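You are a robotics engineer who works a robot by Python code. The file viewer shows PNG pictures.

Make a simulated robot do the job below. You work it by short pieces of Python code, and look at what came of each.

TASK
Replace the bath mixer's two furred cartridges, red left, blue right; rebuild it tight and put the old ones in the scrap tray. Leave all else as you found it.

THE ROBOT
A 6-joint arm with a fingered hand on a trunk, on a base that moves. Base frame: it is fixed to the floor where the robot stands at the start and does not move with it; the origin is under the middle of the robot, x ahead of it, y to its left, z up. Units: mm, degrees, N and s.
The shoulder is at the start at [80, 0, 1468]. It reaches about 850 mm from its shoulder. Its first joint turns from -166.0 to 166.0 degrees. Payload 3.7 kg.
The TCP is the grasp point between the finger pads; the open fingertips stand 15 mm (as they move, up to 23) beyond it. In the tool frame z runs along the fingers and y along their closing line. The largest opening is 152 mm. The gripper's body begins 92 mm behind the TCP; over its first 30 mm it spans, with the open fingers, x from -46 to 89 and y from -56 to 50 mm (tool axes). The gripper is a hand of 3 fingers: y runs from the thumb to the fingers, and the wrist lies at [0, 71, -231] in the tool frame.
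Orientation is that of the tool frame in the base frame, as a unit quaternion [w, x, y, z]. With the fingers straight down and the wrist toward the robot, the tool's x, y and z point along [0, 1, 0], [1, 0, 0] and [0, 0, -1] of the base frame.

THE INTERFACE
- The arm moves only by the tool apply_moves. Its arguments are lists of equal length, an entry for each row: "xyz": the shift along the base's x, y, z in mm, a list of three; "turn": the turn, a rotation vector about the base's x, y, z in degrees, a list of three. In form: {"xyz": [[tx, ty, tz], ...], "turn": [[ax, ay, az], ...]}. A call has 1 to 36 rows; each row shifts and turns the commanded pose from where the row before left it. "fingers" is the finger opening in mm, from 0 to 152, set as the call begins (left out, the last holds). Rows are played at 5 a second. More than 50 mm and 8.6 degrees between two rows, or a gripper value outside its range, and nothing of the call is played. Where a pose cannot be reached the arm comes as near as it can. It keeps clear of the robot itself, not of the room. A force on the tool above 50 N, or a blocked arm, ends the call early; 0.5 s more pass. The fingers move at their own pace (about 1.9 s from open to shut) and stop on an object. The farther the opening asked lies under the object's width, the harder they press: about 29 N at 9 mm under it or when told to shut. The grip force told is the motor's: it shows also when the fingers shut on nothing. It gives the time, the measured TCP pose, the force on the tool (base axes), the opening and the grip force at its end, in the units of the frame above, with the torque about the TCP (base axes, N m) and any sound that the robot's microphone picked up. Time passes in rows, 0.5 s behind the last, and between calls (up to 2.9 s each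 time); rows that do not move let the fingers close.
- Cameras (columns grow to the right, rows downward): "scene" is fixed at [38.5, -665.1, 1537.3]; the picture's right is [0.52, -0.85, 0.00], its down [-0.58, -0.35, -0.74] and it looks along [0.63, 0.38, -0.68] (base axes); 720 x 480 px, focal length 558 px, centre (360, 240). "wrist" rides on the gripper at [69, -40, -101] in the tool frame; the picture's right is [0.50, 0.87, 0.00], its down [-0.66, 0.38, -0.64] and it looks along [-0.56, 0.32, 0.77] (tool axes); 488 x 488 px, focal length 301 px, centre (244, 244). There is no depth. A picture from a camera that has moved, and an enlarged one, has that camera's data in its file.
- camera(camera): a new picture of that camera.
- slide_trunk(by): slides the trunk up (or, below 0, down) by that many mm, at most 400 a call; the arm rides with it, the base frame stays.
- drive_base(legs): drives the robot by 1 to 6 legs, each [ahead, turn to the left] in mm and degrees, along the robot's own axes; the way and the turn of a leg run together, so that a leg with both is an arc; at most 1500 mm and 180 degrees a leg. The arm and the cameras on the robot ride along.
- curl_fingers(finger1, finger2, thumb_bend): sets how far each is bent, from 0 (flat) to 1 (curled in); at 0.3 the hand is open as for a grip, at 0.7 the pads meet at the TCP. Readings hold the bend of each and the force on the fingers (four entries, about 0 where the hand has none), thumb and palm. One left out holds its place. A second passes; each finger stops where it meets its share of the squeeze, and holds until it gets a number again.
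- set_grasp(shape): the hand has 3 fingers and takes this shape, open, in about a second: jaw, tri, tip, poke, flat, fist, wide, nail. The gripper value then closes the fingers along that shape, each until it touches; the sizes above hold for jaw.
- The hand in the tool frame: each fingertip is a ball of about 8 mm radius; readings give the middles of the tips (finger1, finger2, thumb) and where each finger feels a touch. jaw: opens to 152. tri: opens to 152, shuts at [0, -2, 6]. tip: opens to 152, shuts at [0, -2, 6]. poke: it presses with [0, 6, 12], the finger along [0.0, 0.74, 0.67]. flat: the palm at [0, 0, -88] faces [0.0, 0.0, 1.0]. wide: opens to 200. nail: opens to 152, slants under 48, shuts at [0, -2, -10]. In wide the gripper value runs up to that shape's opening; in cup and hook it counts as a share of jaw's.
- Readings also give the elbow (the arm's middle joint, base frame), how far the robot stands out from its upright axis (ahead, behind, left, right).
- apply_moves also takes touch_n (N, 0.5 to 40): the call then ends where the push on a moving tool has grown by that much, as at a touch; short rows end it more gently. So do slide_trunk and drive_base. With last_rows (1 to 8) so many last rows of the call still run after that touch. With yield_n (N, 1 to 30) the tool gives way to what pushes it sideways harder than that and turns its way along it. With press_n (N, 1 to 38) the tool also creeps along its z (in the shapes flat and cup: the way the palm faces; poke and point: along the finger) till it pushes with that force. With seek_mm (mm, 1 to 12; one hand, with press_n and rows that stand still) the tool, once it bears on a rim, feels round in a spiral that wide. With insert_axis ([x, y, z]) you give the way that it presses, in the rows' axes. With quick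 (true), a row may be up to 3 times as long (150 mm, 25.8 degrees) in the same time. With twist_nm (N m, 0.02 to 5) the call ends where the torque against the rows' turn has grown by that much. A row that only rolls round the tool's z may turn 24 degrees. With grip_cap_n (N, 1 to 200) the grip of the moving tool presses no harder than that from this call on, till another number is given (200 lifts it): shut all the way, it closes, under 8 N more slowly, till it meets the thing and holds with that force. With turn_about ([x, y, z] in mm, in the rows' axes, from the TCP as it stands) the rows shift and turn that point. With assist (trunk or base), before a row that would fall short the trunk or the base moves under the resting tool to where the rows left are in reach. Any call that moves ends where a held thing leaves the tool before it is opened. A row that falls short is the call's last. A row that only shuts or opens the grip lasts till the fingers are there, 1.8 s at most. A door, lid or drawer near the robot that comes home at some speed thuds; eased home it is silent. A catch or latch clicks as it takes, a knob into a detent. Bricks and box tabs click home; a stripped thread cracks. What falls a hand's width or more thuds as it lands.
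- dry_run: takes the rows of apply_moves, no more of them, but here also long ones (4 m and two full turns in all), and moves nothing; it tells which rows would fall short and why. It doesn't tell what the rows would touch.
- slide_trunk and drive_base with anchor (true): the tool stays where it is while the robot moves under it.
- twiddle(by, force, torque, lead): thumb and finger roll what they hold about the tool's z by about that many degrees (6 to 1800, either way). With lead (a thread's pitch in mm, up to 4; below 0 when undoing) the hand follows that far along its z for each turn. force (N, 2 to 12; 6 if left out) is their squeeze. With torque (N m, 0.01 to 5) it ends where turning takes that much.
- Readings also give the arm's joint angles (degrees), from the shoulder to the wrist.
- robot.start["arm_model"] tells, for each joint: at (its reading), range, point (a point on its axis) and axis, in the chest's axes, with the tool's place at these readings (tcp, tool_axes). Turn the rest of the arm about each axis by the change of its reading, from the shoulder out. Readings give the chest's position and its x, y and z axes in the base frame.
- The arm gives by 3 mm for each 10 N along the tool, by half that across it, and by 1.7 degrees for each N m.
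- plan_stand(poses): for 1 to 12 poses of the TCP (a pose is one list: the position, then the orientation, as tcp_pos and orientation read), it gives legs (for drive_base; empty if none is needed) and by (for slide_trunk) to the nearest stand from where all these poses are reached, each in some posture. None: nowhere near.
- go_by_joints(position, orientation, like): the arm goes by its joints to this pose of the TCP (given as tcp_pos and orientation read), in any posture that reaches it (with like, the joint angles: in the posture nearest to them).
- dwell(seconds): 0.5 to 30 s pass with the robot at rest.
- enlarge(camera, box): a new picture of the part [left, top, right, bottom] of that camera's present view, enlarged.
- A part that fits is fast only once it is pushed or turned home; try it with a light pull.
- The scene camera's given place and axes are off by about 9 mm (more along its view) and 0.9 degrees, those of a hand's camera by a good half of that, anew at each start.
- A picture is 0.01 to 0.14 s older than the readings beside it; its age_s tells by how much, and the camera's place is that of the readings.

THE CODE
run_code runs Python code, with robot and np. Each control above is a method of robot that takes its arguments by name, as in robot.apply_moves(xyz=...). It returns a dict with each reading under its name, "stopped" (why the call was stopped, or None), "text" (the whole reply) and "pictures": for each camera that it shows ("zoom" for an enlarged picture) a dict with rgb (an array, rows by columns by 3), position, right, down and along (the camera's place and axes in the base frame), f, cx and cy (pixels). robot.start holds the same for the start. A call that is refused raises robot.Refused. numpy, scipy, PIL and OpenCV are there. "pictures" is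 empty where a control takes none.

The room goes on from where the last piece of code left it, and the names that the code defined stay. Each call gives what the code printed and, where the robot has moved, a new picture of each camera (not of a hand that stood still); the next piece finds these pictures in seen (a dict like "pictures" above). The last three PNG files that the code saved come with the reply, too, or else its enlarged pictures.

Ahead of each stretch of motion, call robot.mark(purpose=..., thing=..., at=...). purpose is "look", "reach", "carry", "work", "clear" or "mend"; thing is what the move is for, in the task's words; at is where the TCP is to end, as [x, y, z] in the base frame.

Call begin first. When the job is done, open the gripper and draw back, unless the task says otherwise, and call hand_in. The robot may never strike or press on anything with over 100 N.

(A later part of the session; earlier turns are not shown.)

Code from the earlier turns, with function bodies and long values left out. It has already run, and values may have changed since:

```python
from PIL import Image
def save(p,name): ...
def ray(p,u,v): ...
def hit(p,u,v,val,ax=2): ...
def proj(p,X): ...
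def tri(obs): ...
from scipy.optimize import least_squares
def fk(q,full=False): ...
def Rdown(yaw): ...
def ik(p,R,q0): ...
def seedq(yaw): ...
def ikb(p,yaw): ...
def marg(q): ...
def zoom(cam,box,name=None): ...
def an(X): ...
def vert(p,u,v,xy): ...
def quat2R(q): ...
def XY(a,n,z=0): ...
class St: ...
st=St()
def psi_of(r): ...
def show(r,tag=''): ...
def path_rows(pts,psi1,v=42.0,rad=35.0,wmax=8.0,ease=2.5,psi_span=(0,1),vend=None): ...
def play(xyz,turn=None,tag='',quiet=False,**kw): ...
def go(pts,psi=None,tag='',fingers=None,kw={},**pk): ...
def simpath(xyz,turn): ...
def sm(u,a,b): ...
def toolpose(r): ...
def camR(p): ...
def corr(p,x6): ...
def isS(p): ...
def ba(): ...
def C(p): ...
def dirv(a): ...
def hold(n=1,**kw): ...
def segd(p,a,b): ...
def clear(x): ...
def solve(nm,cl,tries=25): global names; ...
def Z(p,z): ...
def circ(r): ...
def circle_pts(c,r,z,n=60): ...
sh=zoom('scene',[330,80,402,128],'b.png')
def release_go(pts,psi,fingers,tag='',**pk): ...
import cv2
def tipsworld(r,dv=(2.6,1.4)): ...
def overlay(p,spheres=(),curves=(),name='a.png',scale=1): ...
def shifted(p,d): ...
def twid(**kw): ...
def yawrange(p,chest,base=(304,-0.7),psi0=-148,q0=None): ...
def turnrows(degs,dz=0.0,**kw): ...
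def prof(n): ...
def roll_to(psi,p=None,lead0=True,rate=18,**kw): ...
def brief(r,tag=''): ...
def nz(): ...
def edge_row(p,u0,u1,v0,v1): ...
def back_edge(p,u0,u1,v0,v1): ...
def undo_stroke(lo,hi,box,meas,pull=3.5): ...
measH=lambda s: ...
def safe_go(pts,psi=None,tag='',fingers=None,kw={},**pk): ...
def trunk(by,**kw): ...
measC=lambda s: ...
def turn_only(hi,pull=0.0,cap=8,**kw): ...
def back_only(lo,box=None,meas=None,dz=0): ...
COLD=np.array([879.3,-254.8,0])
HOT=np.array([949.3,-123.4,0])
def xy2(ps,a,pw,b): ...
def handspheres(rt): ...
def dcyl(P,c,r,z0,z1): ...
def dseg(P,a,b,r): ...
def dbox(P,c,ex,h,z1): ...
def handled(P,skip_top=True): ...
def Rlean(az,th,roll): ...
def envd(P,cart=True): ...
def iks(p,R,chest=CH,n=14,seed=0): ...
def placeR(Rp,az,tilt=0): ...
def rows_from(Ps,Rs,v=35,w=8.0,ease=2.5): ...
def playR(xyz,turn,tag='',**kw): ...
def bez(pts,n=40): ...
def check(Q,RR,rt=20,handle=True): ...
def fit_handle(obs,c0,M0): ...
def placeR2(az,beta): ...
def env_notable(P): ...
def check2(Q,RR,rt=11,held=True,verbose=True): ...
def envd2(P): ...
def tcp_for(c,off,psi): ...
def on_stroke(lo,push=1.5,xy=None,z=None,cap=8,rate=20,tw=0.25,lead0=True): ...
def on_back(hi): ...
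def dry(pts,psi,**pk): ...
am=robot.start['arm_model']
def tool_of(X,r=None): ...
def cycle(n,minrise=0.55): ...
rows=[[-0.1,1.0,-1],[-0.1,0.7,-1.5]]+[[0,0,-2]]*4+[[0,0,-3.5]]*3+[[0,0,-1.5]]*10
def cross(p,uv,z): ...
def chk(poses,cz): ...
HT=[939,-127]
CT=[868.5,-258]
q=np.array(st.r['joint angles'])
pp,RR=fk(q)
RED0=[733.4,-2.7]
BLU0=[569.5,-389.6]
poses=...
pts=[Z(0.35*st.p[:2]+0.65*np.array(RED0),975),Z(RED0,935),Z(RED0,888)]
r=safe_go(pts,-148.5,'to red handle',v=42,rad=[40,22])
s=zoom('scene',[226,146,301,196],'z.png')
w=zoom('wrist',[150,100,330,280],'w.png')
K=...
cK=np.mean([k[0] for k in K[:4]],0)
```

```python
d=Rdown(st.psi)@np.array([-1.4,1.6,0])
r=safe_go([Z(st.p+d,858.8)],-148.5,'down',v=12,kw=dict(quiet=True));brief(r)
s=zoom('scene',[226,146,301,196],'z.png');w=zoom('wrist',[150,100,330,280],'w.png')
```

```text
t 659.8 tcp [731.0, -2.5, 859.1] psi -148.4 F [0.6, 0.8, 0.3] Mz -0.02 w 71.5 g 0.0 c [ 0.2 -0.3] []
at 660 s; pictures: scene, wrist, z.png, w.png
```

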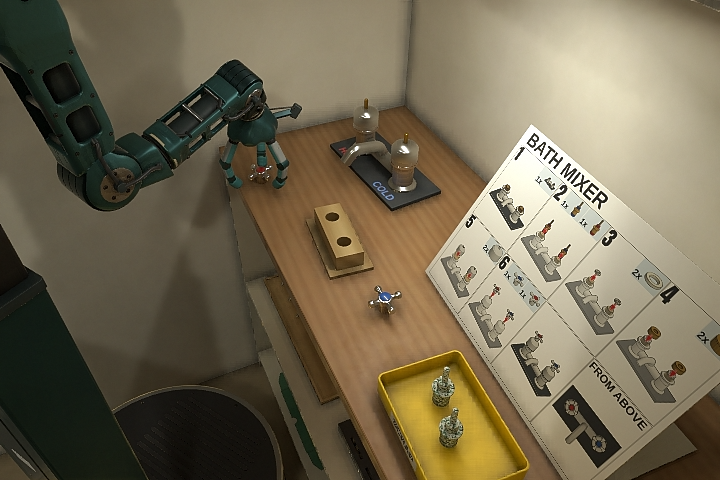

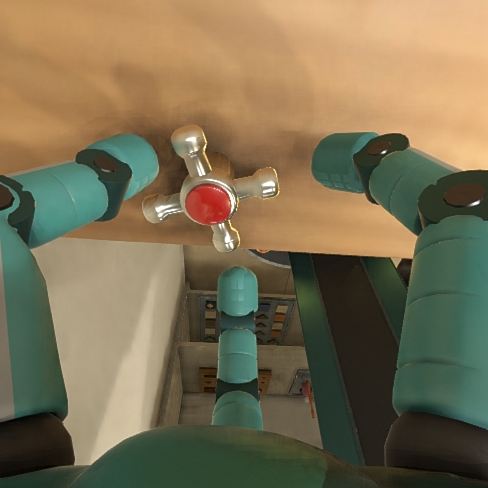

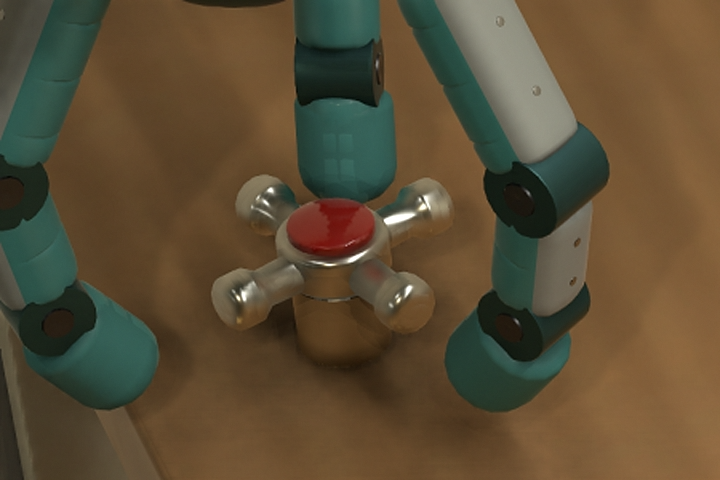

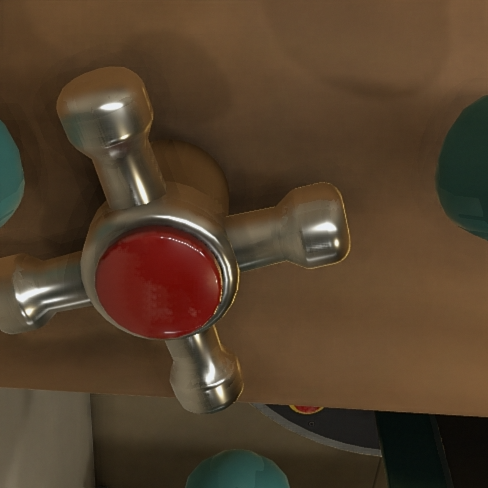

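```python
K=[tri([(C(s),*a),(C(w),*b)]) for a,b in [((426,206),(104,112)),((405,302),(314,226)),((241,299),(206,381)),((331,225),(159,284))]]
for X,res in K: print(X,tool_of(X),res)
ims=[]
for i in (11,15):
    pw=st.log[i][1]['pictures'].get('wrist')
    if pw is not None: ims.append(pw['rgb'][80:320,90:380])
ims.append(seen['wrist']['rgb'][80:320,90:380])
Image.fromarray(cv2.resize(np.hstack(ims),None,fx=1.6,fy=1.6,interpolation=cv2.INTER_CUBIC)).save('a.png')
```

```text
[767.27  -2.19 849.25] [ 18.73 -30.99  10.08] [array([1. , 0.4]), array([-0.9,  1.5])]
[737.38 -20.31 849.24] [18.51  3.97  9.84] [array([0.5, 0.2]), array([-0.4,  0.7])]
[718.98   9.59 849.4 ] [-16.6    3.98   9.66] [array([-0.4, -0.3]), array([ 0.4, -0.5])]
[743.24   3.54 856.21] [  1.27 -13.57   2.99] [array([1.4, 0.9]), array([-1.3,  1.9])]
at 660 s; pictures: a.png
```

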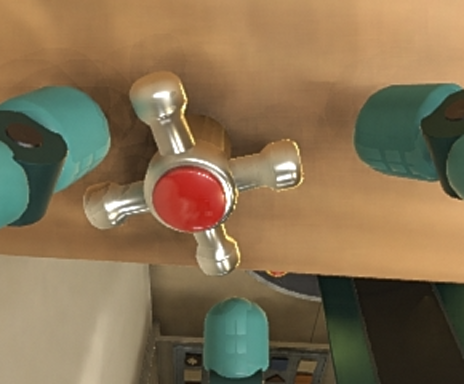

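```python
d=Rdown(st.psi)@np.array([0.7,-1.8,0])
r=play([d*0.6,d*0.4]+[[0,0,0]]*6,fingers=0,grip_cap_n=7,quiet=True);brief(r,'grip');print(r['fingertips'],r['finger forces'],r['touch'] if 'touch' in r else '')
s=zoom('scene',[226,146,301,196],'z.png');w=zoom('wrist',[130,100,330,300],'w.png')
```

```text
grip t 661.8 tcp [733.6, -2.6, 858.8] psi -148.6 F [-0.2, 0.0, -0.2] Mz 0.01 w 40.1 g 6.9 c [0.9 0.3] []
[[25.5, 15.6, 5.6], [-24.6, 14.0, 5.8], [0.3, -28.7, 5.5]] [5.4, 6.4, 0.0, 0.1, 6.9, 0.0] [[21.0, 10.2, 6.0], [-18.9, 9.4, 5.7], [0.0, -22.7, 6.7]]
at 662 s; pictures: scene, wrist, z.png, w.png
```

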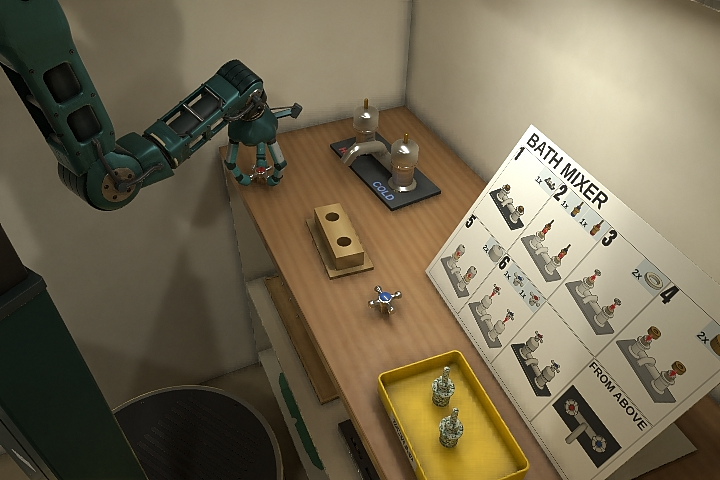

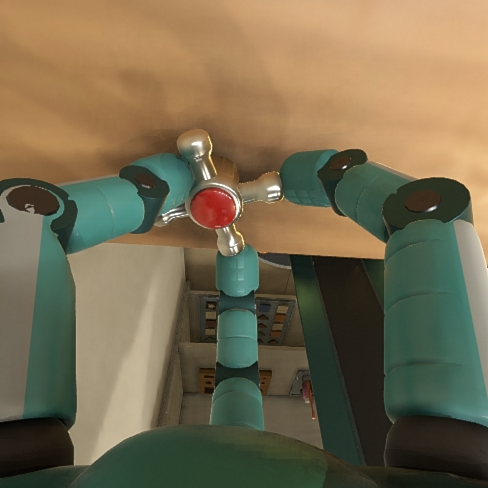

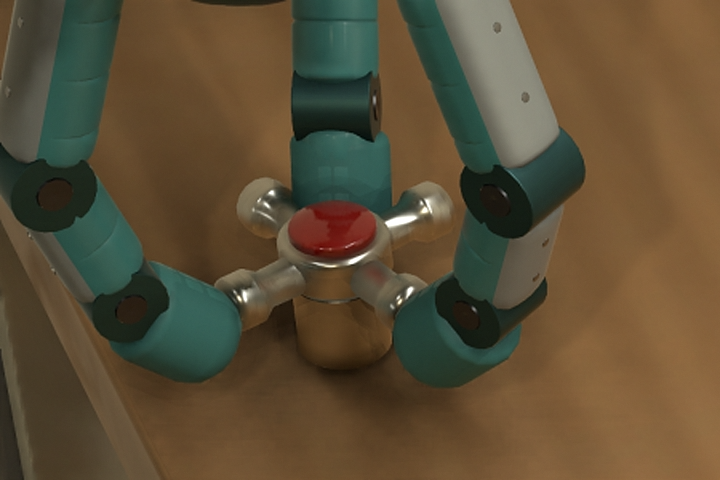

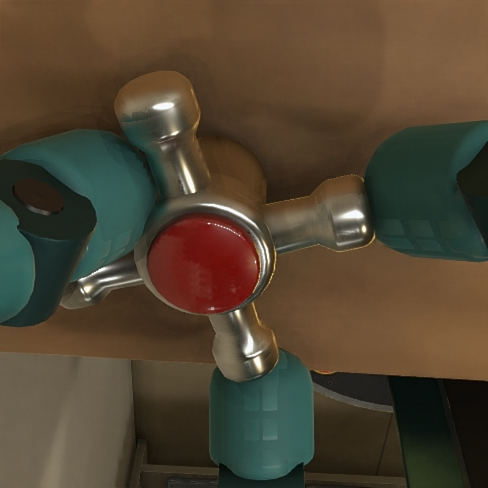

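```python
X,res=tri([(C(s),332.5,227),(C(w),204,265)]);capT=tool_of(X);print(X,capT,res)
offH=capT[:2].copy()
tH=tcp_for([949.8,-123.0,1002],offH,-163.2);print(tH)
pts=[Z(st.p,940),Z(0.35*st.p+0.65*tH,1015),Z(tH,1012),tH]
xyz,turn=path_rows(pts,-163.2,v=32,rad=[30,30,6],psi_span=(0.2,0.9))
P_=st.p+np.cumsum(xyz,0);print(np.c_[P_.round(),np.linalg.norm(P_[:,:2]-tH[:2],axis=1).round()])
robot.mark(purpose='carry',thing='red handle',at=[float(tH[0]),float(tH[1]),974])
r=safe_go(pts,-163.2,'carry red handle',fingers=0,kw=dict(grip_cap_n=10),v=32,rad=[30,30,6],psi_span=(0.2,0.9))
s=zoom('scene',[337,72,397,112],'z.png');w=zoom('wrist',[130,80,310,260],'w.png')
```

```text
[742.63   2.73 856.45] [  0.15 -10.47   2.43] [array([0.9, 0.5]), array([-0.8,  1.1])]
[ 939.74 -125.88 1002.  ]
[[ 733.   -2.  868.  241.]
 [ 733.   -2.  892.  241.]
 [ 735.   -3.  922.  239.]
 [ 751.  -13.  945.  220.]
 [ 772.  -25.  962.  195.]
 [ 795.  -39.  975.  168.]
 [ 819.  -53.  988.  141.]
 [ 842.  -67. 1001.  114.]
 [ 866.  -82. 1010.   86.]
 [ 891.  -97. 1014.   56.]
 [ 917. -112. 1013.   26.]
 [ 938. -125. 1010.    3.]
 [ 940. -126. 1002.    0.]]
carry red handle t 664.9 stop None | tcp [940.8, -125.6, 1000.6] cmd [ 939.74 -125.88 1002.  ] psi -163.0 tilt [0.11 0.34] | F [0.4, -0.7, -1.5] M [0.04, -0.04, 0.01] | w 39.9 g 9.9
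     finger forces: [7.9, 8.7, 0.1, 0.0, 9.8, 0.0]
     fingertips: [[25.4, 13.7, 6.3], [-22.8, 12.4, 5.4], [-0.8, -28.1, 6.7]]
     touch: [[21.2, 10.0, 5.7], [-18.7, 8.7, 5.6], [-0.3, -23.3, 7.3]]
     joints allow a turn about the tool's z of: [20.0, -60.0]
at 665 s; pictures: scene, wrist, z.png, w.png
```

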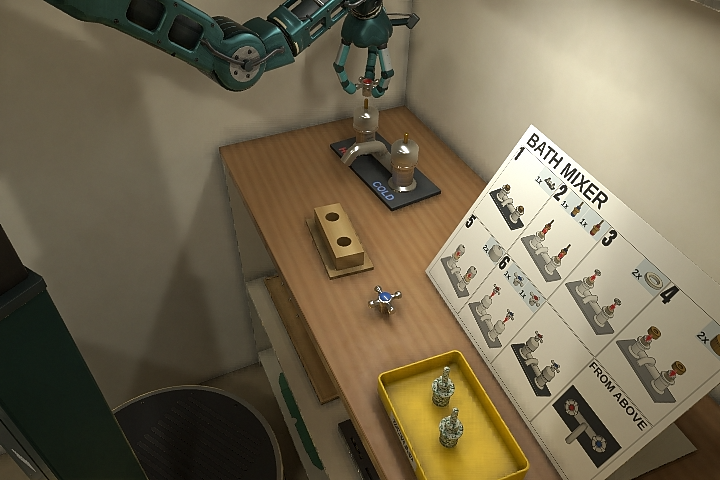

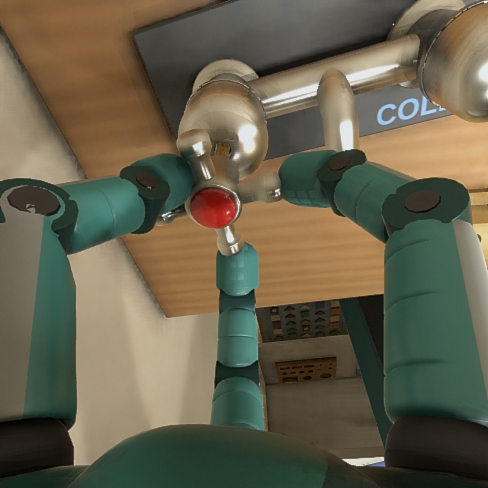

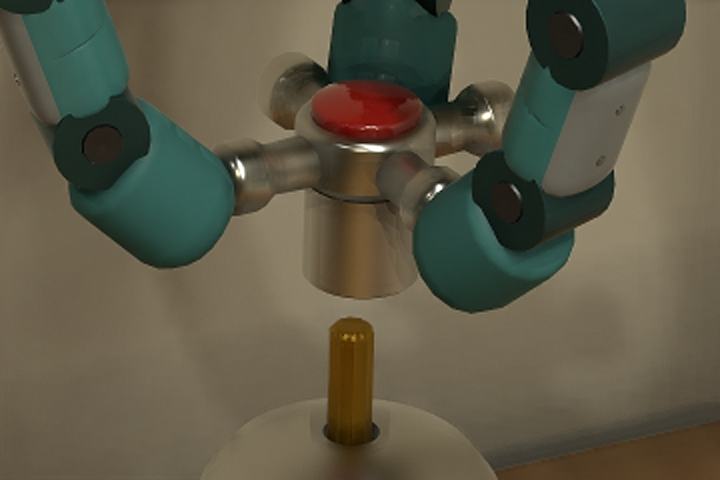

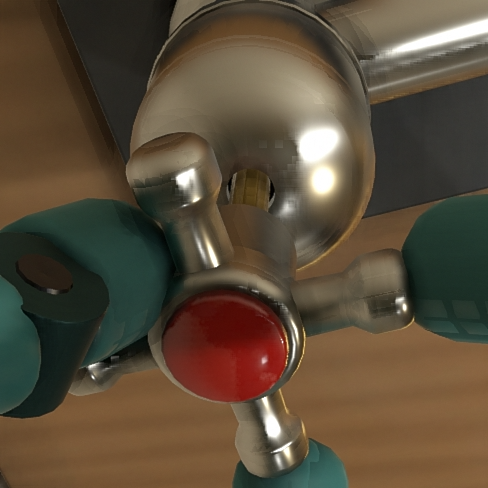

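```python
s3=zoom('scene',[352,84,382,104],'z.png');w3=zoom('wrist',[192,135,252,195],'w.png')
a=np.clip(w3['rgb'].astype(float)*1.8,0,255).astype(np.uint8);Image.fromarray(cv2.resize(a,None,fx=1.5,fy=1.5,interpolation=cv2.INTER_CUBIC)).save('w.png')
```

```text
at 665 s; pictures: z.png, w.png
```

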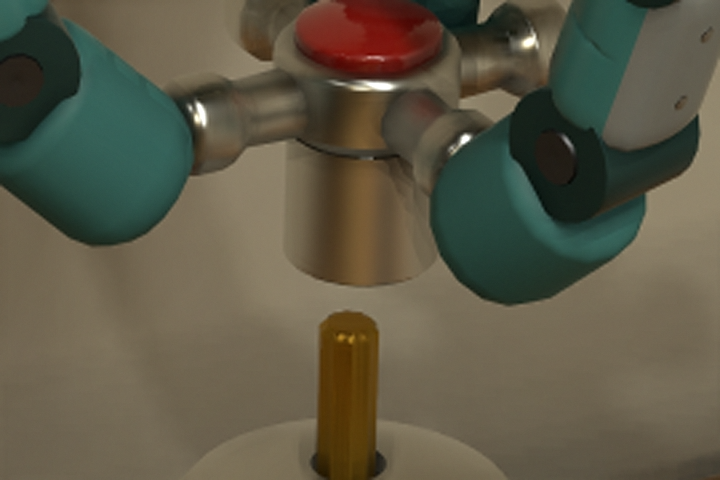

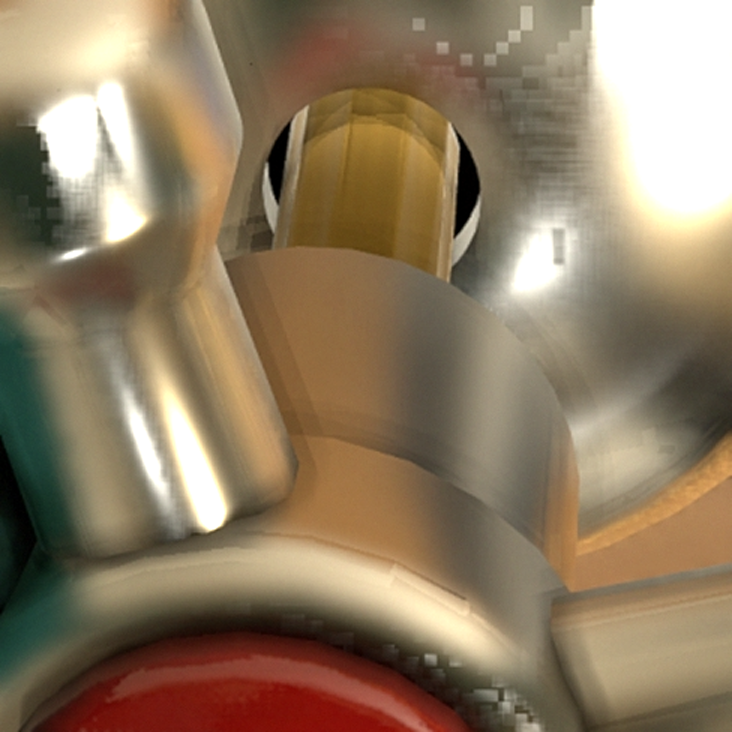

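```python
def fit_rim(obs,c0,r0):
    def f(x):
        return [np.linalg.norm(hit(C(p),u,v,x[2])[:2]-x[:2])-x[3] for p,u,v in obs]+[(x[3]-r0)*0.5]
    o=least_squares(f,np.r_[c0,r0]);return o.x,np.round(o.fun,2)
obs=[(w3,u/1.5,v/1.5) for u,v in [(225,261),(300,246),(380,256),(450,283),(510,330),(555,395),(577,460)]]+[(s3,u,v) for u,v in [(285,250),(300,272),(330,283),(362,286),(400,281),(425,270)]]
rim,res=fit_rim(obs,[950,-123,968],10.0);print(rim,res)
sp1=xy2(s3,(349,330),w3,(362/1.5,262/1.5));sp2=xy2(s3,(346,470),w3,(373/1.5,127/1.5));print(sp1,sp2,vert(C(s3),349,322,sp1))
cap=tri([(C(s),367,107),(C(w),224,347)]);print(cap, tool_of(cap[0]),tool_of(rim[:3]))
print('shift',sp1-rim[:2])
```

```text
[ 951.43 -122.84  970.85   10.04] [ 0.    0.08  0.03  0.07  0.03 -0.01  0.05 -0.2   0.22  0.12 -0.06 -0.18 -0.12  0.02]
[ 950.22 -122.12] [ 950.46 -122.1 ] [ 950.2  -122.1   960.61]
(array([ 952.49, -122.79, 1000.57]), [array([1. , 0.8]), array([-0.7,  1.3])]) [  0.73 -12.     0.07] [  0.62 -10.86  29.79]
shift [-1.21  0.72]
at 665 s; pictures: none, as the robot has not moved
```

```python
r=play([[-0.5,0.3,-2],[-0.5,0.3,-3],[-0.2,0.1,-2]],quiet=True,touch_n=3);brief(r)
s3=zoom('scene',[345,86,390,116],'z.png');w3=zoom('wrist',[192,135,252,195])
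a=np.clip(w3['rgb'].astype(float)*1.6,0,255).astype(np.uint8);Image.fromarray(cv2.resize(a,None,fx=1.5,fy=1.5,interpolation=cv2.INTER_CUBIC)).save('w.png')
```

```text
t 666.0 tcp [939.7, -125.2, 994.1] psi -163.0 F [0.5, -0.2, -0.2] Mz 0.0 w 39.9 g 10.5 c [ 1.7 -0.5] []
at 666 s; pictures: scene, wrist, z.png, w.png
```

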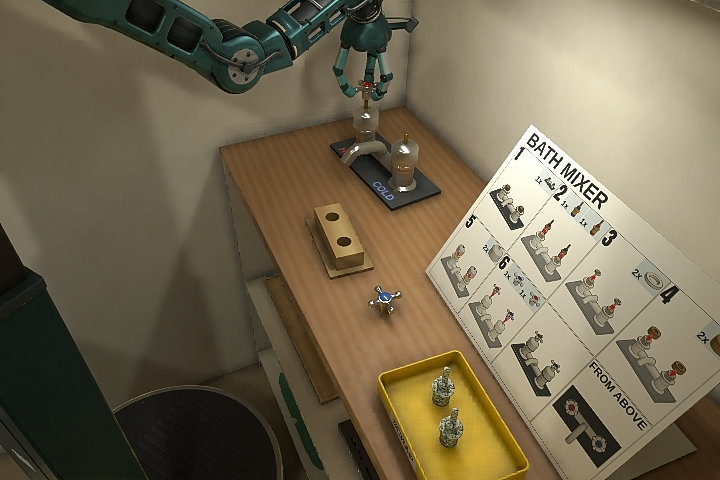

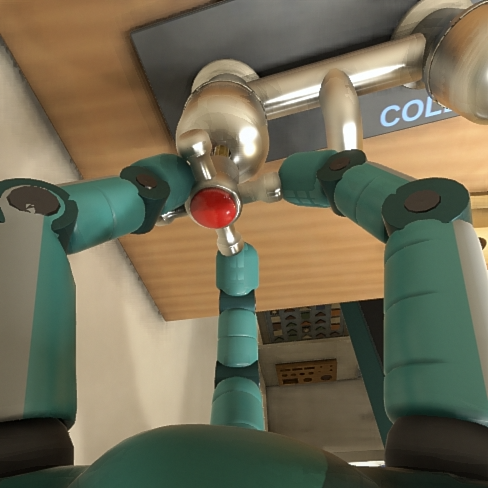

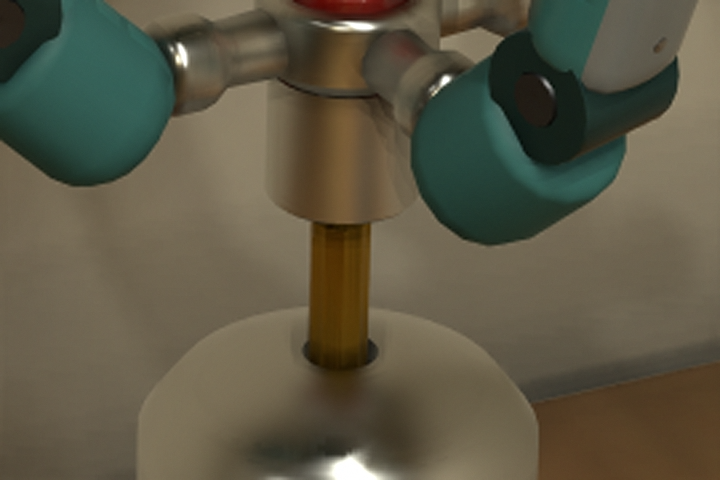

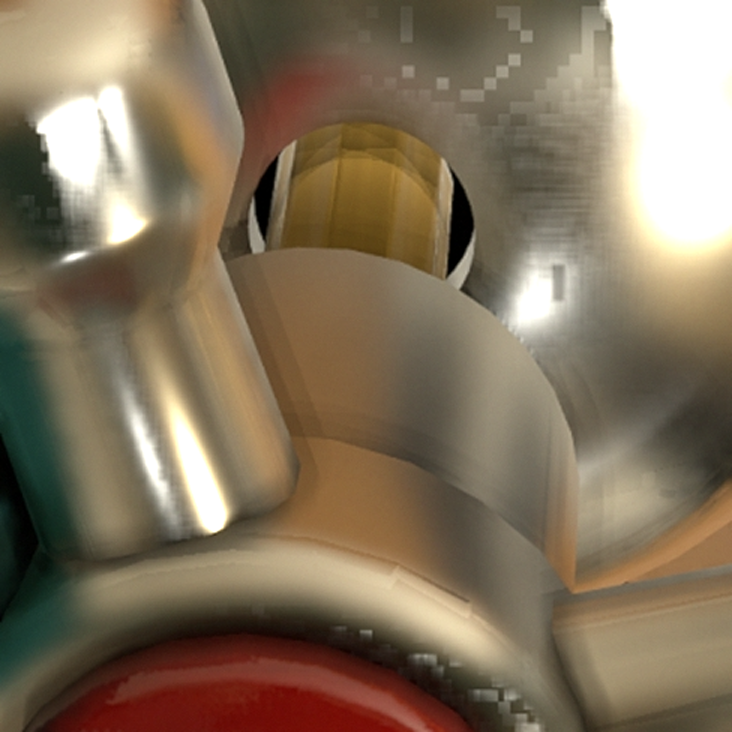

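```python
obs=[(w3,u/1.5,v/1.5) for u,v in [(225,261),(300,247),(380,257),(450,283),(510,330),(555,395),(577,460)]]+[(s3,u,v) for u,v in [(266,187),(280,209),(310,221),(342,224),(380,219),(405,208)]]
rim,res=fit_rim(obs,[950,-123,964],10.0);print(rim,res)
sp1=xy2(s3,(340.5,240),w3,(356.5/1.5,262/1.5));print(sp1,'shift',sp1-rim[:2])
d=sp1-rim[:2];assert np.linalg.norm(d)<1.0
rows=[[d[0]*0.5,d[1]*0.5,-1.2]]+[[0,0,-1.2]]*4+[[0,0,-2.2]]*6+[[0,0,-1.2]]*9
r=play(rows,None,'handle down',touch_n=5)
s=zoom('scene',[337,82,397,122],'z.png')
```

```text
[ 950.76 -123.08  965.29   11.9 ] [-0.21  0.23  0.44  0.59  0.47  0.14 -0.22 -0.58  0.6   0.77  0.31 -0.58 -1.5   0.95]
[ 949.1 -122.8] shift [-1.66  0.28]
Traceback (most recent call last):
  File "code171", line 4, in <module>
    d=sp1-rim[:2];assert np.linalg.norm(d)<1.0
                         ^^^^^^^^^^^^^^^^^^^^^
AssertionError
at 666 s; pictures: none, as the robot has not moved
```

```python
rimT=np.array([0.62,-10.86,29.79])
P,R=toolpose(st.r);rw=P+R@rimT
def lat(p,u,v,X):
    o,d=ray(C(p),u,v);n=np.array([-d[1],d[0]]);n/=np.linalg.norm(n);return n,n@(o[:2]-X[:2])
n1,e1=lat(w3,356.5/1.5,262/1.5,rw)
Xs=hit(C(s3),341,187,rw[2]);n2,e2=lat(s3,340.5,240,Xs)
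print(n1,e1,n2,e2);d=np.linalg.solve([n1,n2],[e1,e2]);print('shift',d)
print([round(np.linalg.norm(hit(C(w3),u/1.5,v/1.5,rw[2])[:2]-rw[:2]),2) for u,v in [(225,261),(300,247),(380,257),(450,283),(510,330),(555,395),(577,460)]])
```

```text
[-0.79 -0.61] 1.2026119055385407 [-0.51  0.86] -0.12065842590583573
shift [-0.97 -0.72]
[np.float64(11.96), np.float64(12.42), np.float64(12.64), np.float64(12.79), np.float64(12.66), np.float64(12.31), np.float64(11.91)]
at 666 s; pictures: none, as the robot has not moved
```

```python
print(w3['position'],seen['wrist']['position'],st.r['tcp_pos'])
s3=zoom('scene',[345,86,390,116],'z.png');w3=zoom('wrist',[192,135,252,195]);print(w3['position'])
a=np.clip(w3['rgb'].astype(float)*1.6,0,255).astype(np.uint8);Image.fromarray(cv2.resize(a,None,fx=1.5,fy=1.5,interpolation=cv2.INTER_CUBIC)).save('w.png')
print(P+R@np.array([69,-40,-101]))
```

```text
[ 999.  -181.7 1093.9] [ 999.  -181.7 1093.9] [939.7, -125.2, 994.1]
[ 999.  -181.7 1093.9]
[ 997.76 -179.98 1095.04]
at 666 s; pictures: z.png, w.png
```

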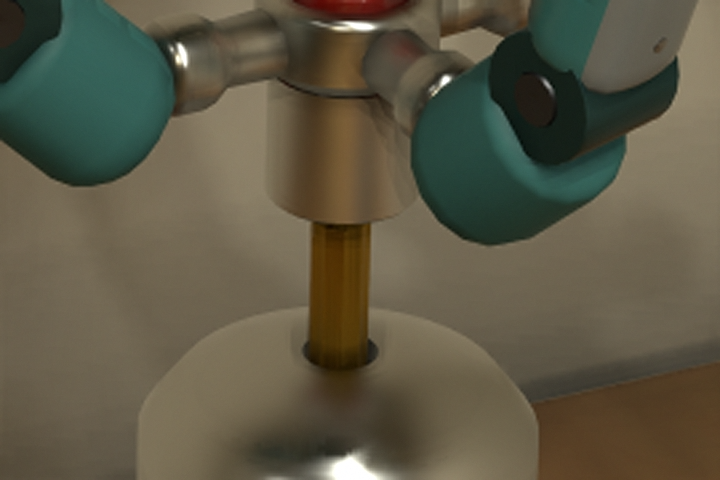

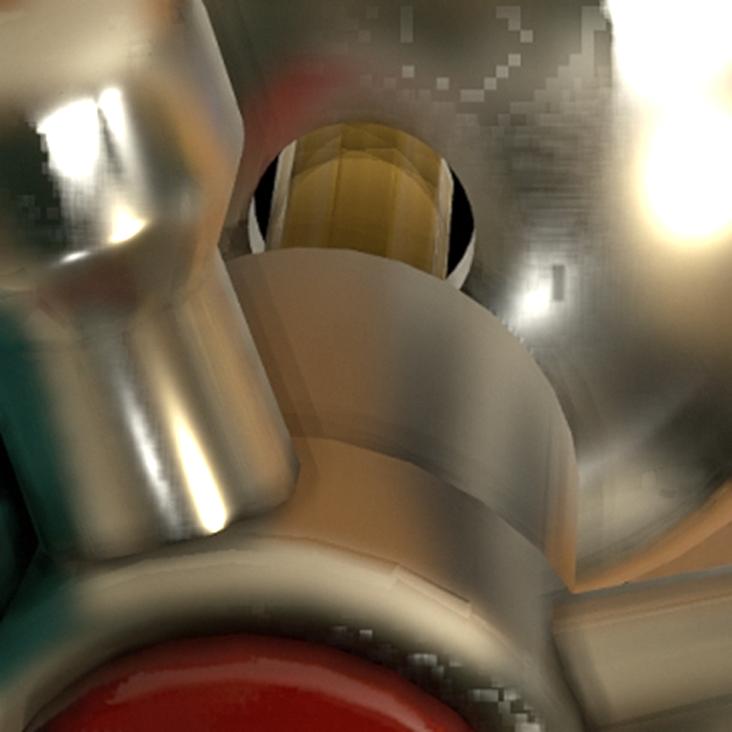

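```python
pw_=[(u/1.5,v/1.5) for u,v in [(225,261),(300,247),(380,257),(450,283),(510,330),(555,395),(577,460)]]
def rim_w(p,pts,z,r=10.04):
    Q=np.array([hit(C(p),u,v,z)[:2] for u,v in pts])
    o=least_squares(lambda x:np.linalg.norm(Q-x,axis=1)-r,np.array(st.r['tcp_pos'][:2])+(Rdown(st.psi)@[0,-11,0])[:2]);return np.r_[o.x,z],o.fun.round(2)
for z in (961,963,965):
    rw,res=rim_w(w3,pw_,z);n1,e1=lat(w3,356.5/1.5,262/1.5,rw);print(rw,res,e1,np.linalg.solve([n1,n2],[e1,e2]))
```

```text
[ 950.13 -123.95  961.  ] [ 0.04  0.03 -0.06  0.01 -0.02 -0.03  0.07] 0.10520550388487487 [-0.02 -0.15]
[ 950.73 -124.62  963.  ] [ 0.    0.02 -0.04  0.04 -0.   -0.04  0.03] 0.1712343599153408 [-0.07 -0.18]
[ 951.32 -125.28  965.  ] [-0.04  0.01 -0.02  0.06  0.02 -0.04 -0.01] 0.23705071561223143 [-0.13 -0.22]
at 666 s; pictures: none, as the robot has not moved
```

```python
rows=[[0,0,-1.2]]*5+[[0,0,-2.2]]*6+[[0,0,-1.2]]*9
r=play(rows,None,'handle down',touch_n=5)
s=zoom('scene',[337,82,397,122],'z.png')
```

```text
handle down t 669.9 stop stopped in row 17: the force on the tool changed by as much as was asked; the commanded pose now lies on the row's line, as far along as the tool got | tcp [940.1, -125.5, 973.2] cmd [ 940.1 -125.5  973.2] psi -163.0 tilt [0.2  0.28] | F [0.5, 0.4, 0.9] M [0.04, -0.03, 0.02] | w 40.2 g 9.9
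     finger forces: [8.5, 9.3, 0.1, 0.0, 11.8, 0.0]
     fingertips: [[25.4, 13.7, 6.3], [-22.8, 12.4, 5.4], [-0.8, -28.1, 6.7]]
     touch: [[21.1, 10.3, 6.1], [-19.7, 9.7, 6.0], [0.7, -23.0, 5.8]]
     joints allow a turn about the tool's z of: [20.0, -60.0]
     stopped in row 17: the force on the tool changed by as much as was asked; the commanded pose now lies on the row's line, as far along as the tool got
at 670 s; pictures: scene, wrist, z.png
```

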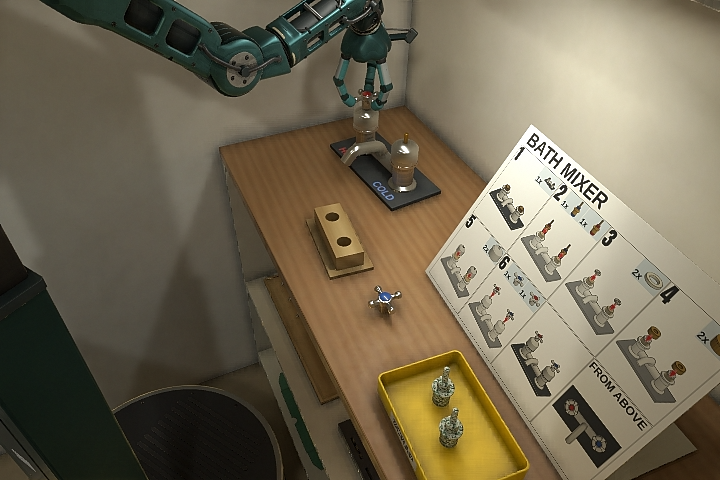

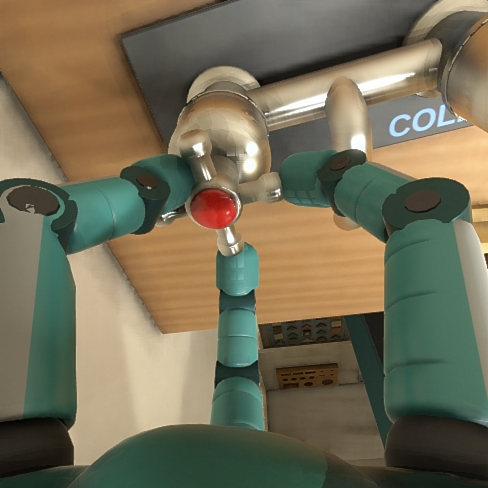

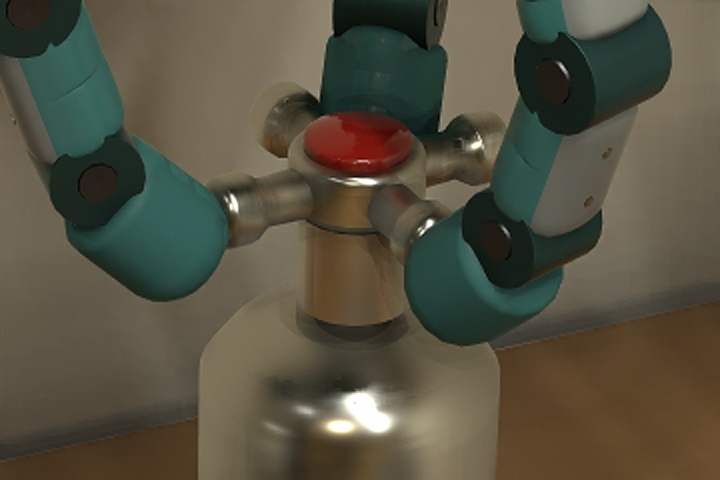

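```python
def warp_to(src,dst):
    # same camera, other zoom window
    k=dst['f']/src['f'];M=np.array([[k,0,dst['cx']-k*src['cx']+0.5*k-0.5],[0,k,dst['cy']-k*src['cy']+0.5*k-0.5]])
    return cv2.warpAffine(src['rgb'],M,dst['rgb'].shape[1::-1],flags=cv2.INTER_CUBIC)
for n_ in ('zT','zB','zM','sh'):
    p=globals()[n_];print(n_,round(p['f']/558,1),np.round(proj(C(p),Z(HOT,973))),np.round(proj(C(p),Z(COLD,973))),p['rgb'].shape,p['along'],s['along'])
```

```text
zT 6.0 [281.  84.] [519. 287.] (480, 720, 3) [ 0.63  0.38 -0.68] [ 0.63  0.38 -0.68]
zB 6.0 [ 161. -156.] [399.  47.] (480, 720, 3) [ 0.63  0.38 -0.68] [ 0.63  0.38 -0.68]
zM 3.2 [302.  61.] [429. 169.] (480, 720, 3) [ 0.63  0.38 -0.68] [ 0.63  0.38 -0.68]
sh 10.0 [368. 140.] [766. 478.] (480, 720, 3) [ 0.63  0.38 -0.68] [ 0.63  0.38 -0.68]
at 670 s; pictures: none, as the robot has not moved
```

```python
def redblob(im):
    f=im.astype(float);m=(f[...,0]>1.9*f[...,1])&(f[...,0]>1.9*f[...,2])&(f[...,0]>50)
    m[300:]=0;m=cv2.morphologyEx(m.astype(np.uint8),cv2.MORPH_OPEN,np.ones((5,5)))
    n,l,stt,c=cv2.connectedComponentsWithStats(m);i=1+np.argmax(stt[1:,4]);return stt[i],c[i].round(1)
o=warp_to(sh,s);print(redblob(o),redblob(s['rgb']))
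Image.fromarray(np.hstack([o[:,170:550],s['rgb'][:,170:550]])).save('a.png')
```

```text
(array([ 303,  116,  107,   58, 5017], dtype=int32), array([356.5, 144.3])) (array([ 306,  113,  104,   63, 4905], dtype=int32), array([358.3, 144.3]))
at 670 s; pictures: a.png
```

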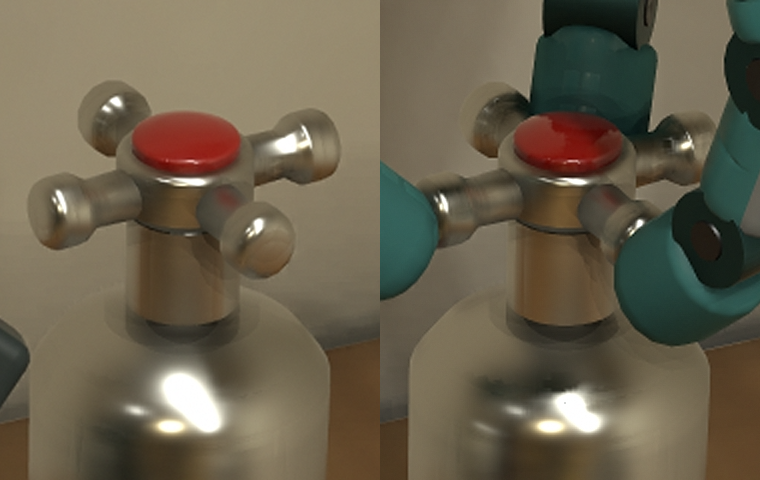

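```python
robot.mark(purpose='work',thing='red handle',at=[940.1,-125.5,972.5])
r=play([[0,0,-0.8]]*9,None,'press',touch_n=10)
s1=zoom('scene',[337,82,397,122]);print(redblob(s1['rgb']))
r=play([[0,0,0.4]]*8,None,'light pull',touch_n=2.5)
s2=zoom('scene',[337,82,397,122],'z.png');print(redblob(s2['rgb']))
```

```text
press t 672.2 stop None | tcp [940.1, -125.9, 972.7] cmd [ 940.1 -125.5  966. ] psi -163.1 tilt [0.69 0.35] | F [-0.3, 1.1, 9.6] M [0.04, -0.07, 0.0] | w 40.7 g 10.1
     finger forces: [8.3, 10.1, 0.0, 0.0, 12.6, 0.1]
     fingertips: [[25.6, 13.8, 4.9], [-22.8, 12.4, 5.4], [-0.8, -28.1, 6.7]]
     touch: [[21.5, 9.4, 4.5], [-18.9, 10.1, 6.1], [0.1, -22.5, 6.2]]
     joints allow a turn about the tool's z of: [20.0, -60.0]
(array([ 305,  113,  105,   64, 5078], dtype=int32), array([357.6, 144.7]))
light pull t 674.3 stop None | tcp [939.9, -126.1, 973.0] cmd [ 940.1 -125.5  969.2] psi -163.1 tilt [0.69 0.35] | F [1.6, 1.0, 5.7] M [0.01, -0.04, 0.02] | w 40.3 g 9.7
     finger forces: [7.6, 9.4, 0.0, 0.0, 12.5, 0.0]
     fingertips: [[25.6, 13.8, 4.9], [-22.8, 12.4, 5.4], [-0.8, -28.1, 6.7]]
     touch: [[20.8, 10.1, 5.2], [-19.2, 9.0, 5.6], [-0.7, -23.0, 5.8]]
     joints allow a turn about the tool's z of: [20.0, -60.0]
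(array([ 305,  113,  105,   64, 5037], dtype=int32), array([357.9, 144.9]))
at 674 s; pictures: scene, wrist, z.png
```

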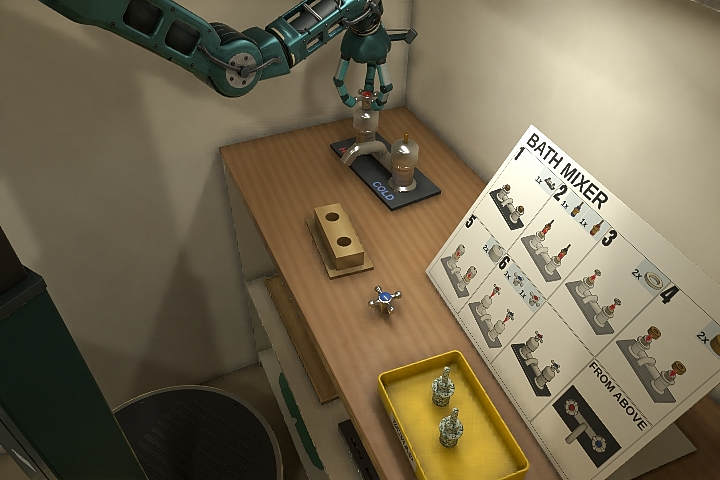

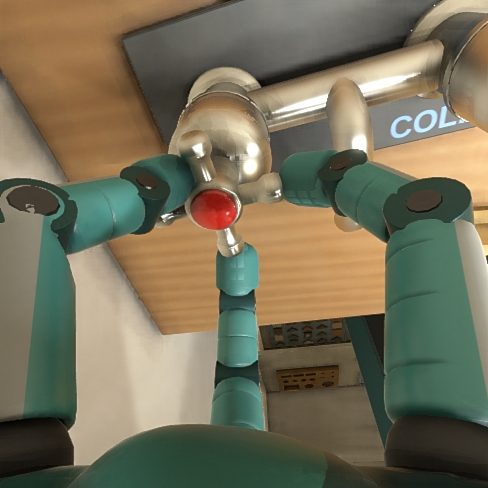

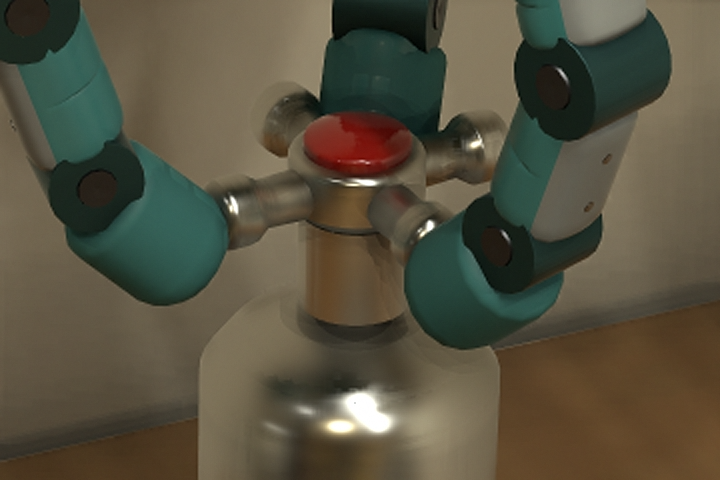

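```python
robot.mark(purpose='clear',thing='red handle',at=[940,-125.5,1005])
r=play([[0,0,2.5],[0,0,1.5],[0,0,0],[0,0,0]],fingers=72,quiet=True);brief(r,'release')
s2=zoom('scene',[337,82,397,122]);print(redblob(s2['rgb']))
BL=np.array([580.8,-387.0]);tB=tcp_for(Z(BL,888),[0,-11.0],-168)
pts=[Z(st.p,1018),Z(0.45*st.p+0.55*tB,1000),Z(tB,935),tB]
xyz,turn=path_rows(pts,-168,v=45,rad=[18,60,22]);P_=st.p+np.cumsum(xyz,0);print(P_.round())
robot.mark(purpose='reach',thing='blue handle',at=[float(tB[0]),float(tB[1]),859])
r=safe_go(pts,-168,'to blue handle',v=45,rad=[18,60,22])
s=zoom('scene',[340,270,430,330],'z.png');w=zoom('wrist',[140,90,320,270],'w.png')
```

```text
release t 675.6 tcp [940.9, -125.5, 972.0] psi -163.2 F [-0.1, 0.0, 0.1] Mz -0.02 w 70.0 g 0.0 c [0.3 0.3] []
(array([ 305,  113,  105,   65, 5090], dtype=int32), array([358.1, 146. ]))
[[ 940. -126.  987.]
 [ 928. -134. 1015.]
 [ 893. -159. 1014.]
 [ 857. -185. 1011.]
 [ 821. -210. 1007.]
 [ 785. -236. 1004.]
 [ 750. -261.  998.]
 [ 715. -286.  989.]
 [ 680. -311.  978.]
 [ 646. -335.  965.]
 [ 612. -360.  951.]
 [ 579. -383.  933.]
 [ 570. -389.  902.]
 [ 570. -389.  888.]]
to blue handle t 678.8 stop None | tcp [569.6, -389.8, 885.9] cmd [ 570.04 -389.29  888.  ] psi -168.2 tilt [0.22 0.27] | F [0.9, 0.0, -1.1] M [-0.02, 0.0, 0.0] | w 70.1 g 0.0
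     finger forces: [0.1, 0.0, 0.1, 0.0, 0.1, 0.0]
     fingertips: [[37.6, 22.5, 6.7], [-37.5, 21.8, 7.3], [-0.2, -43.2, 6.1]]
     joints allow a turn about the tool's z of: [70.0, -30.0]
at 679 s; pictures: scene, wrist, z.png, w.png
```

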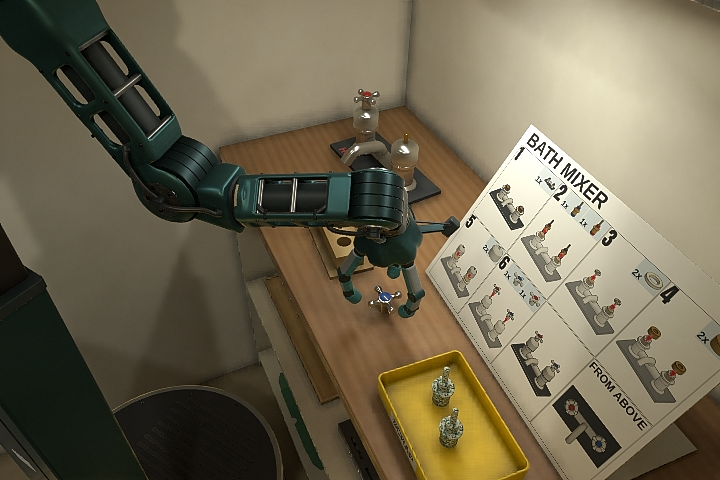

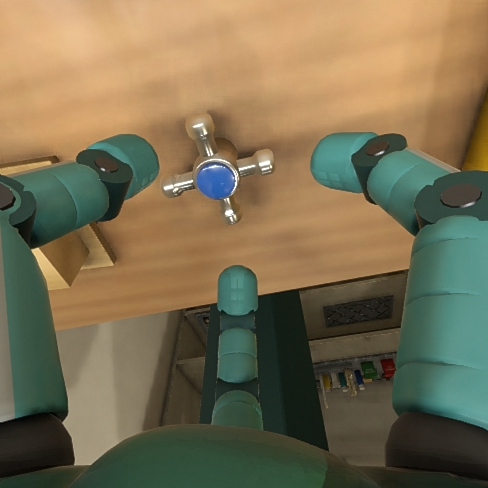

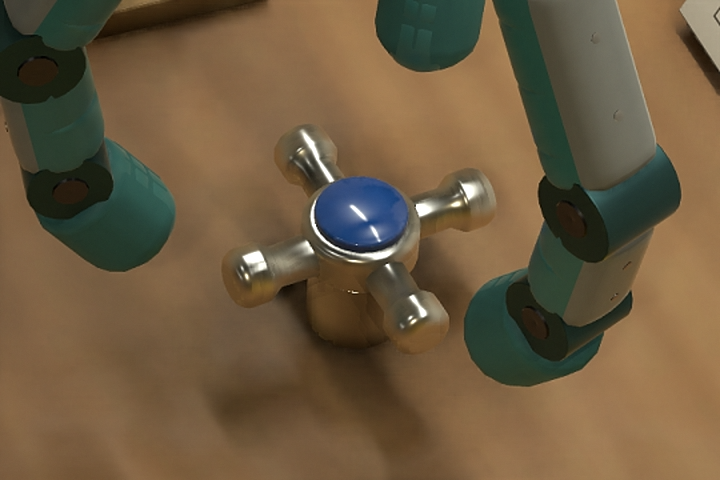

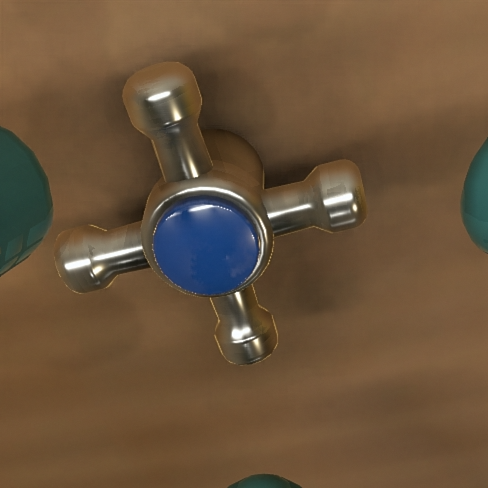

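```python
K=[tri([(C(s),*a),(C(w),*b)]) for a,b in [((305,155),(85,259)),((467,200),(162,100)),((416,321),(334,195)),((250,274),(246,336)),((361,211),(205,248))]]
for X,res in K: print(X,tool_of(X),res)
cK=np.mean([k[0] for k in K[:4]],0);print('centre',cK,tool_of(cK))
print(w['position'],np.array(st.r['tcp_pos'])+toolpose(st.r)[1]@np.array([69,-40,-101]))
def cam_tool(p,X,r=None):
    # place of X in the tool frame, through the wrist camera's own (noisy) place
    P,R=toolpose(st.r if r is None else r);return R.T@(np.array(X)-np.array(p['position']))+np.array([69,-40,-101])
print(cam_tool(w,cK))
```

```text
[ 593.78 -366.18  850.64] [-18.06 -28.32  35.46] [array([-1.8, -2.2]), array([ 2.1, -2.2])]
[ 600.78 -400.13  850.89] [ 16.6  -28.26  35.07] [array([-3.2, -2.3]), array([ 2.8, -4.1])]
[ 567.71 -406.93  850.27] [16.52  5.51 35.55] [array([-3.5, -2.3]), array([ 2.8, -3.8])]
[ 559.9  -373.29  850.98] [-18.01   6.3   34.96] [array([-2.3, -2.4]), array([ 2.2, -2.5])]
[ 580.6  -386.7   858.34] [ -0.68 -11.27  27.62] [array([-2. , -1.8]), array([ 2. , -2.4])]
centre [ 580.54 -386.63  850.7 ] [ -0.74 -11.19  35.26]
[ 623.7 -449.9  986.7] [ 622.45 -449.66  986.82]
[ -1.23 -10.02  35.13]
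at 679 s; pictures: none, as the robot has not moved
```

```python
d=Rdown(st.psi)@np.array([-0.8,0.0,0])
r=safe_go([Z(st.p+d,861.5)],-168,'down',v=12,kw=dict(quiet=True));brief(r)
s=zoom('scene',[340,270,430,330],'z.png');w=zoom('wrist',[130,100,330,300],'w.png')
```

```text
t 680.0 tcp [569.0, -388.4, 859.5] psi -168.2 F [-0.5, 0.1, 0.3] Mz -0.03 w 70.1 g 0.0 c [0.3 0.3] []
at 680 s; pictures: scene, wrist, z.png, w.png
```

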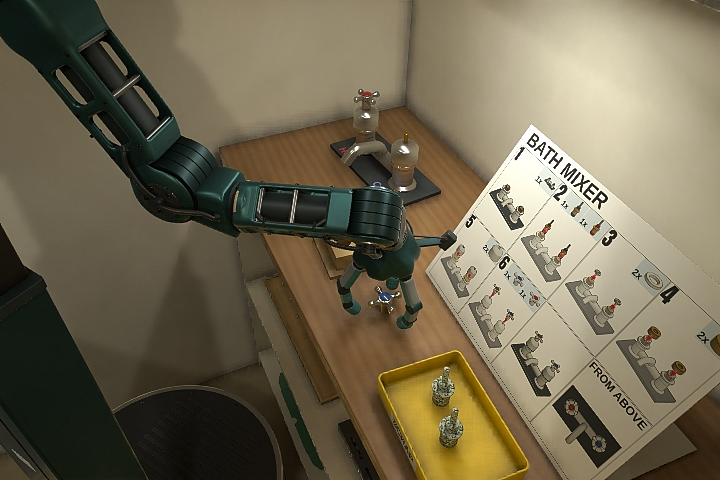

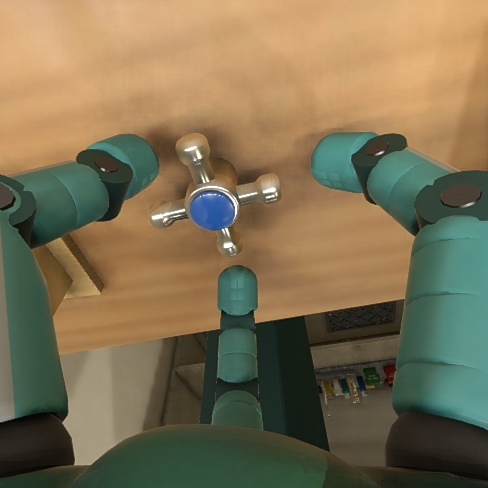

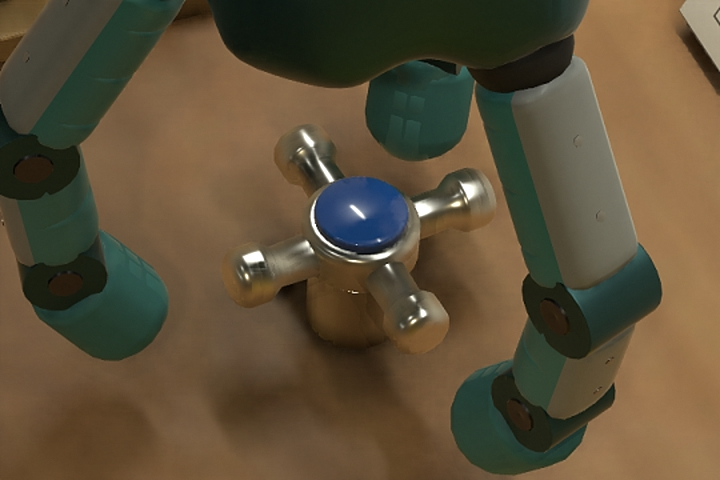

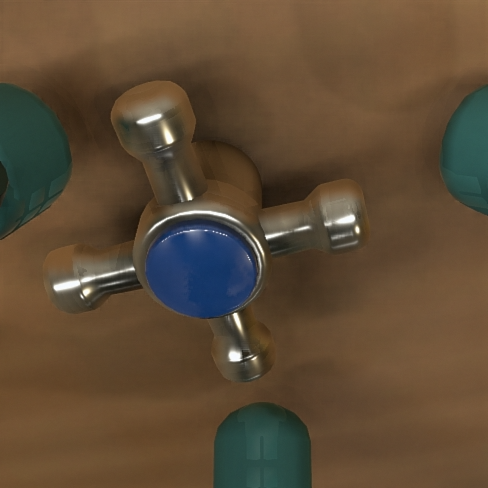

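```python
r=hold(7,fingers=0,grip_cap_n=7,quiet=True);brief(r,'grip');print(r['fingertips'],r['finger forces'],r['touch'] if 'touch' in r else '')
s=zoom('scene',[340,270,430,330],'z.png');w=zoom('wrist',[130,100,330,300],'w.png')
```

```text
grip t 682.7 tcp [568.9, -388.3, 859.4] psi -168.2 F [-0.1, 0.2, -0.6] Mz -0.02 w 39.3 g 6.9 c [-0.7 -0.9] []
[[23.6, 14.5, 6.2], [-25.0, 14.5, 5.9], [-0.3, -29.6, 6.3]] [6.3, 6.3, 0.0, 0.0, 7.1, 0.0] [[19.8, 10.2, 5.4], [-19.8, 9.8, 6.1], [0.7, -22.7, 6.8]]
at 683 s; pictures: scene, wrist, z.png, w.png
```

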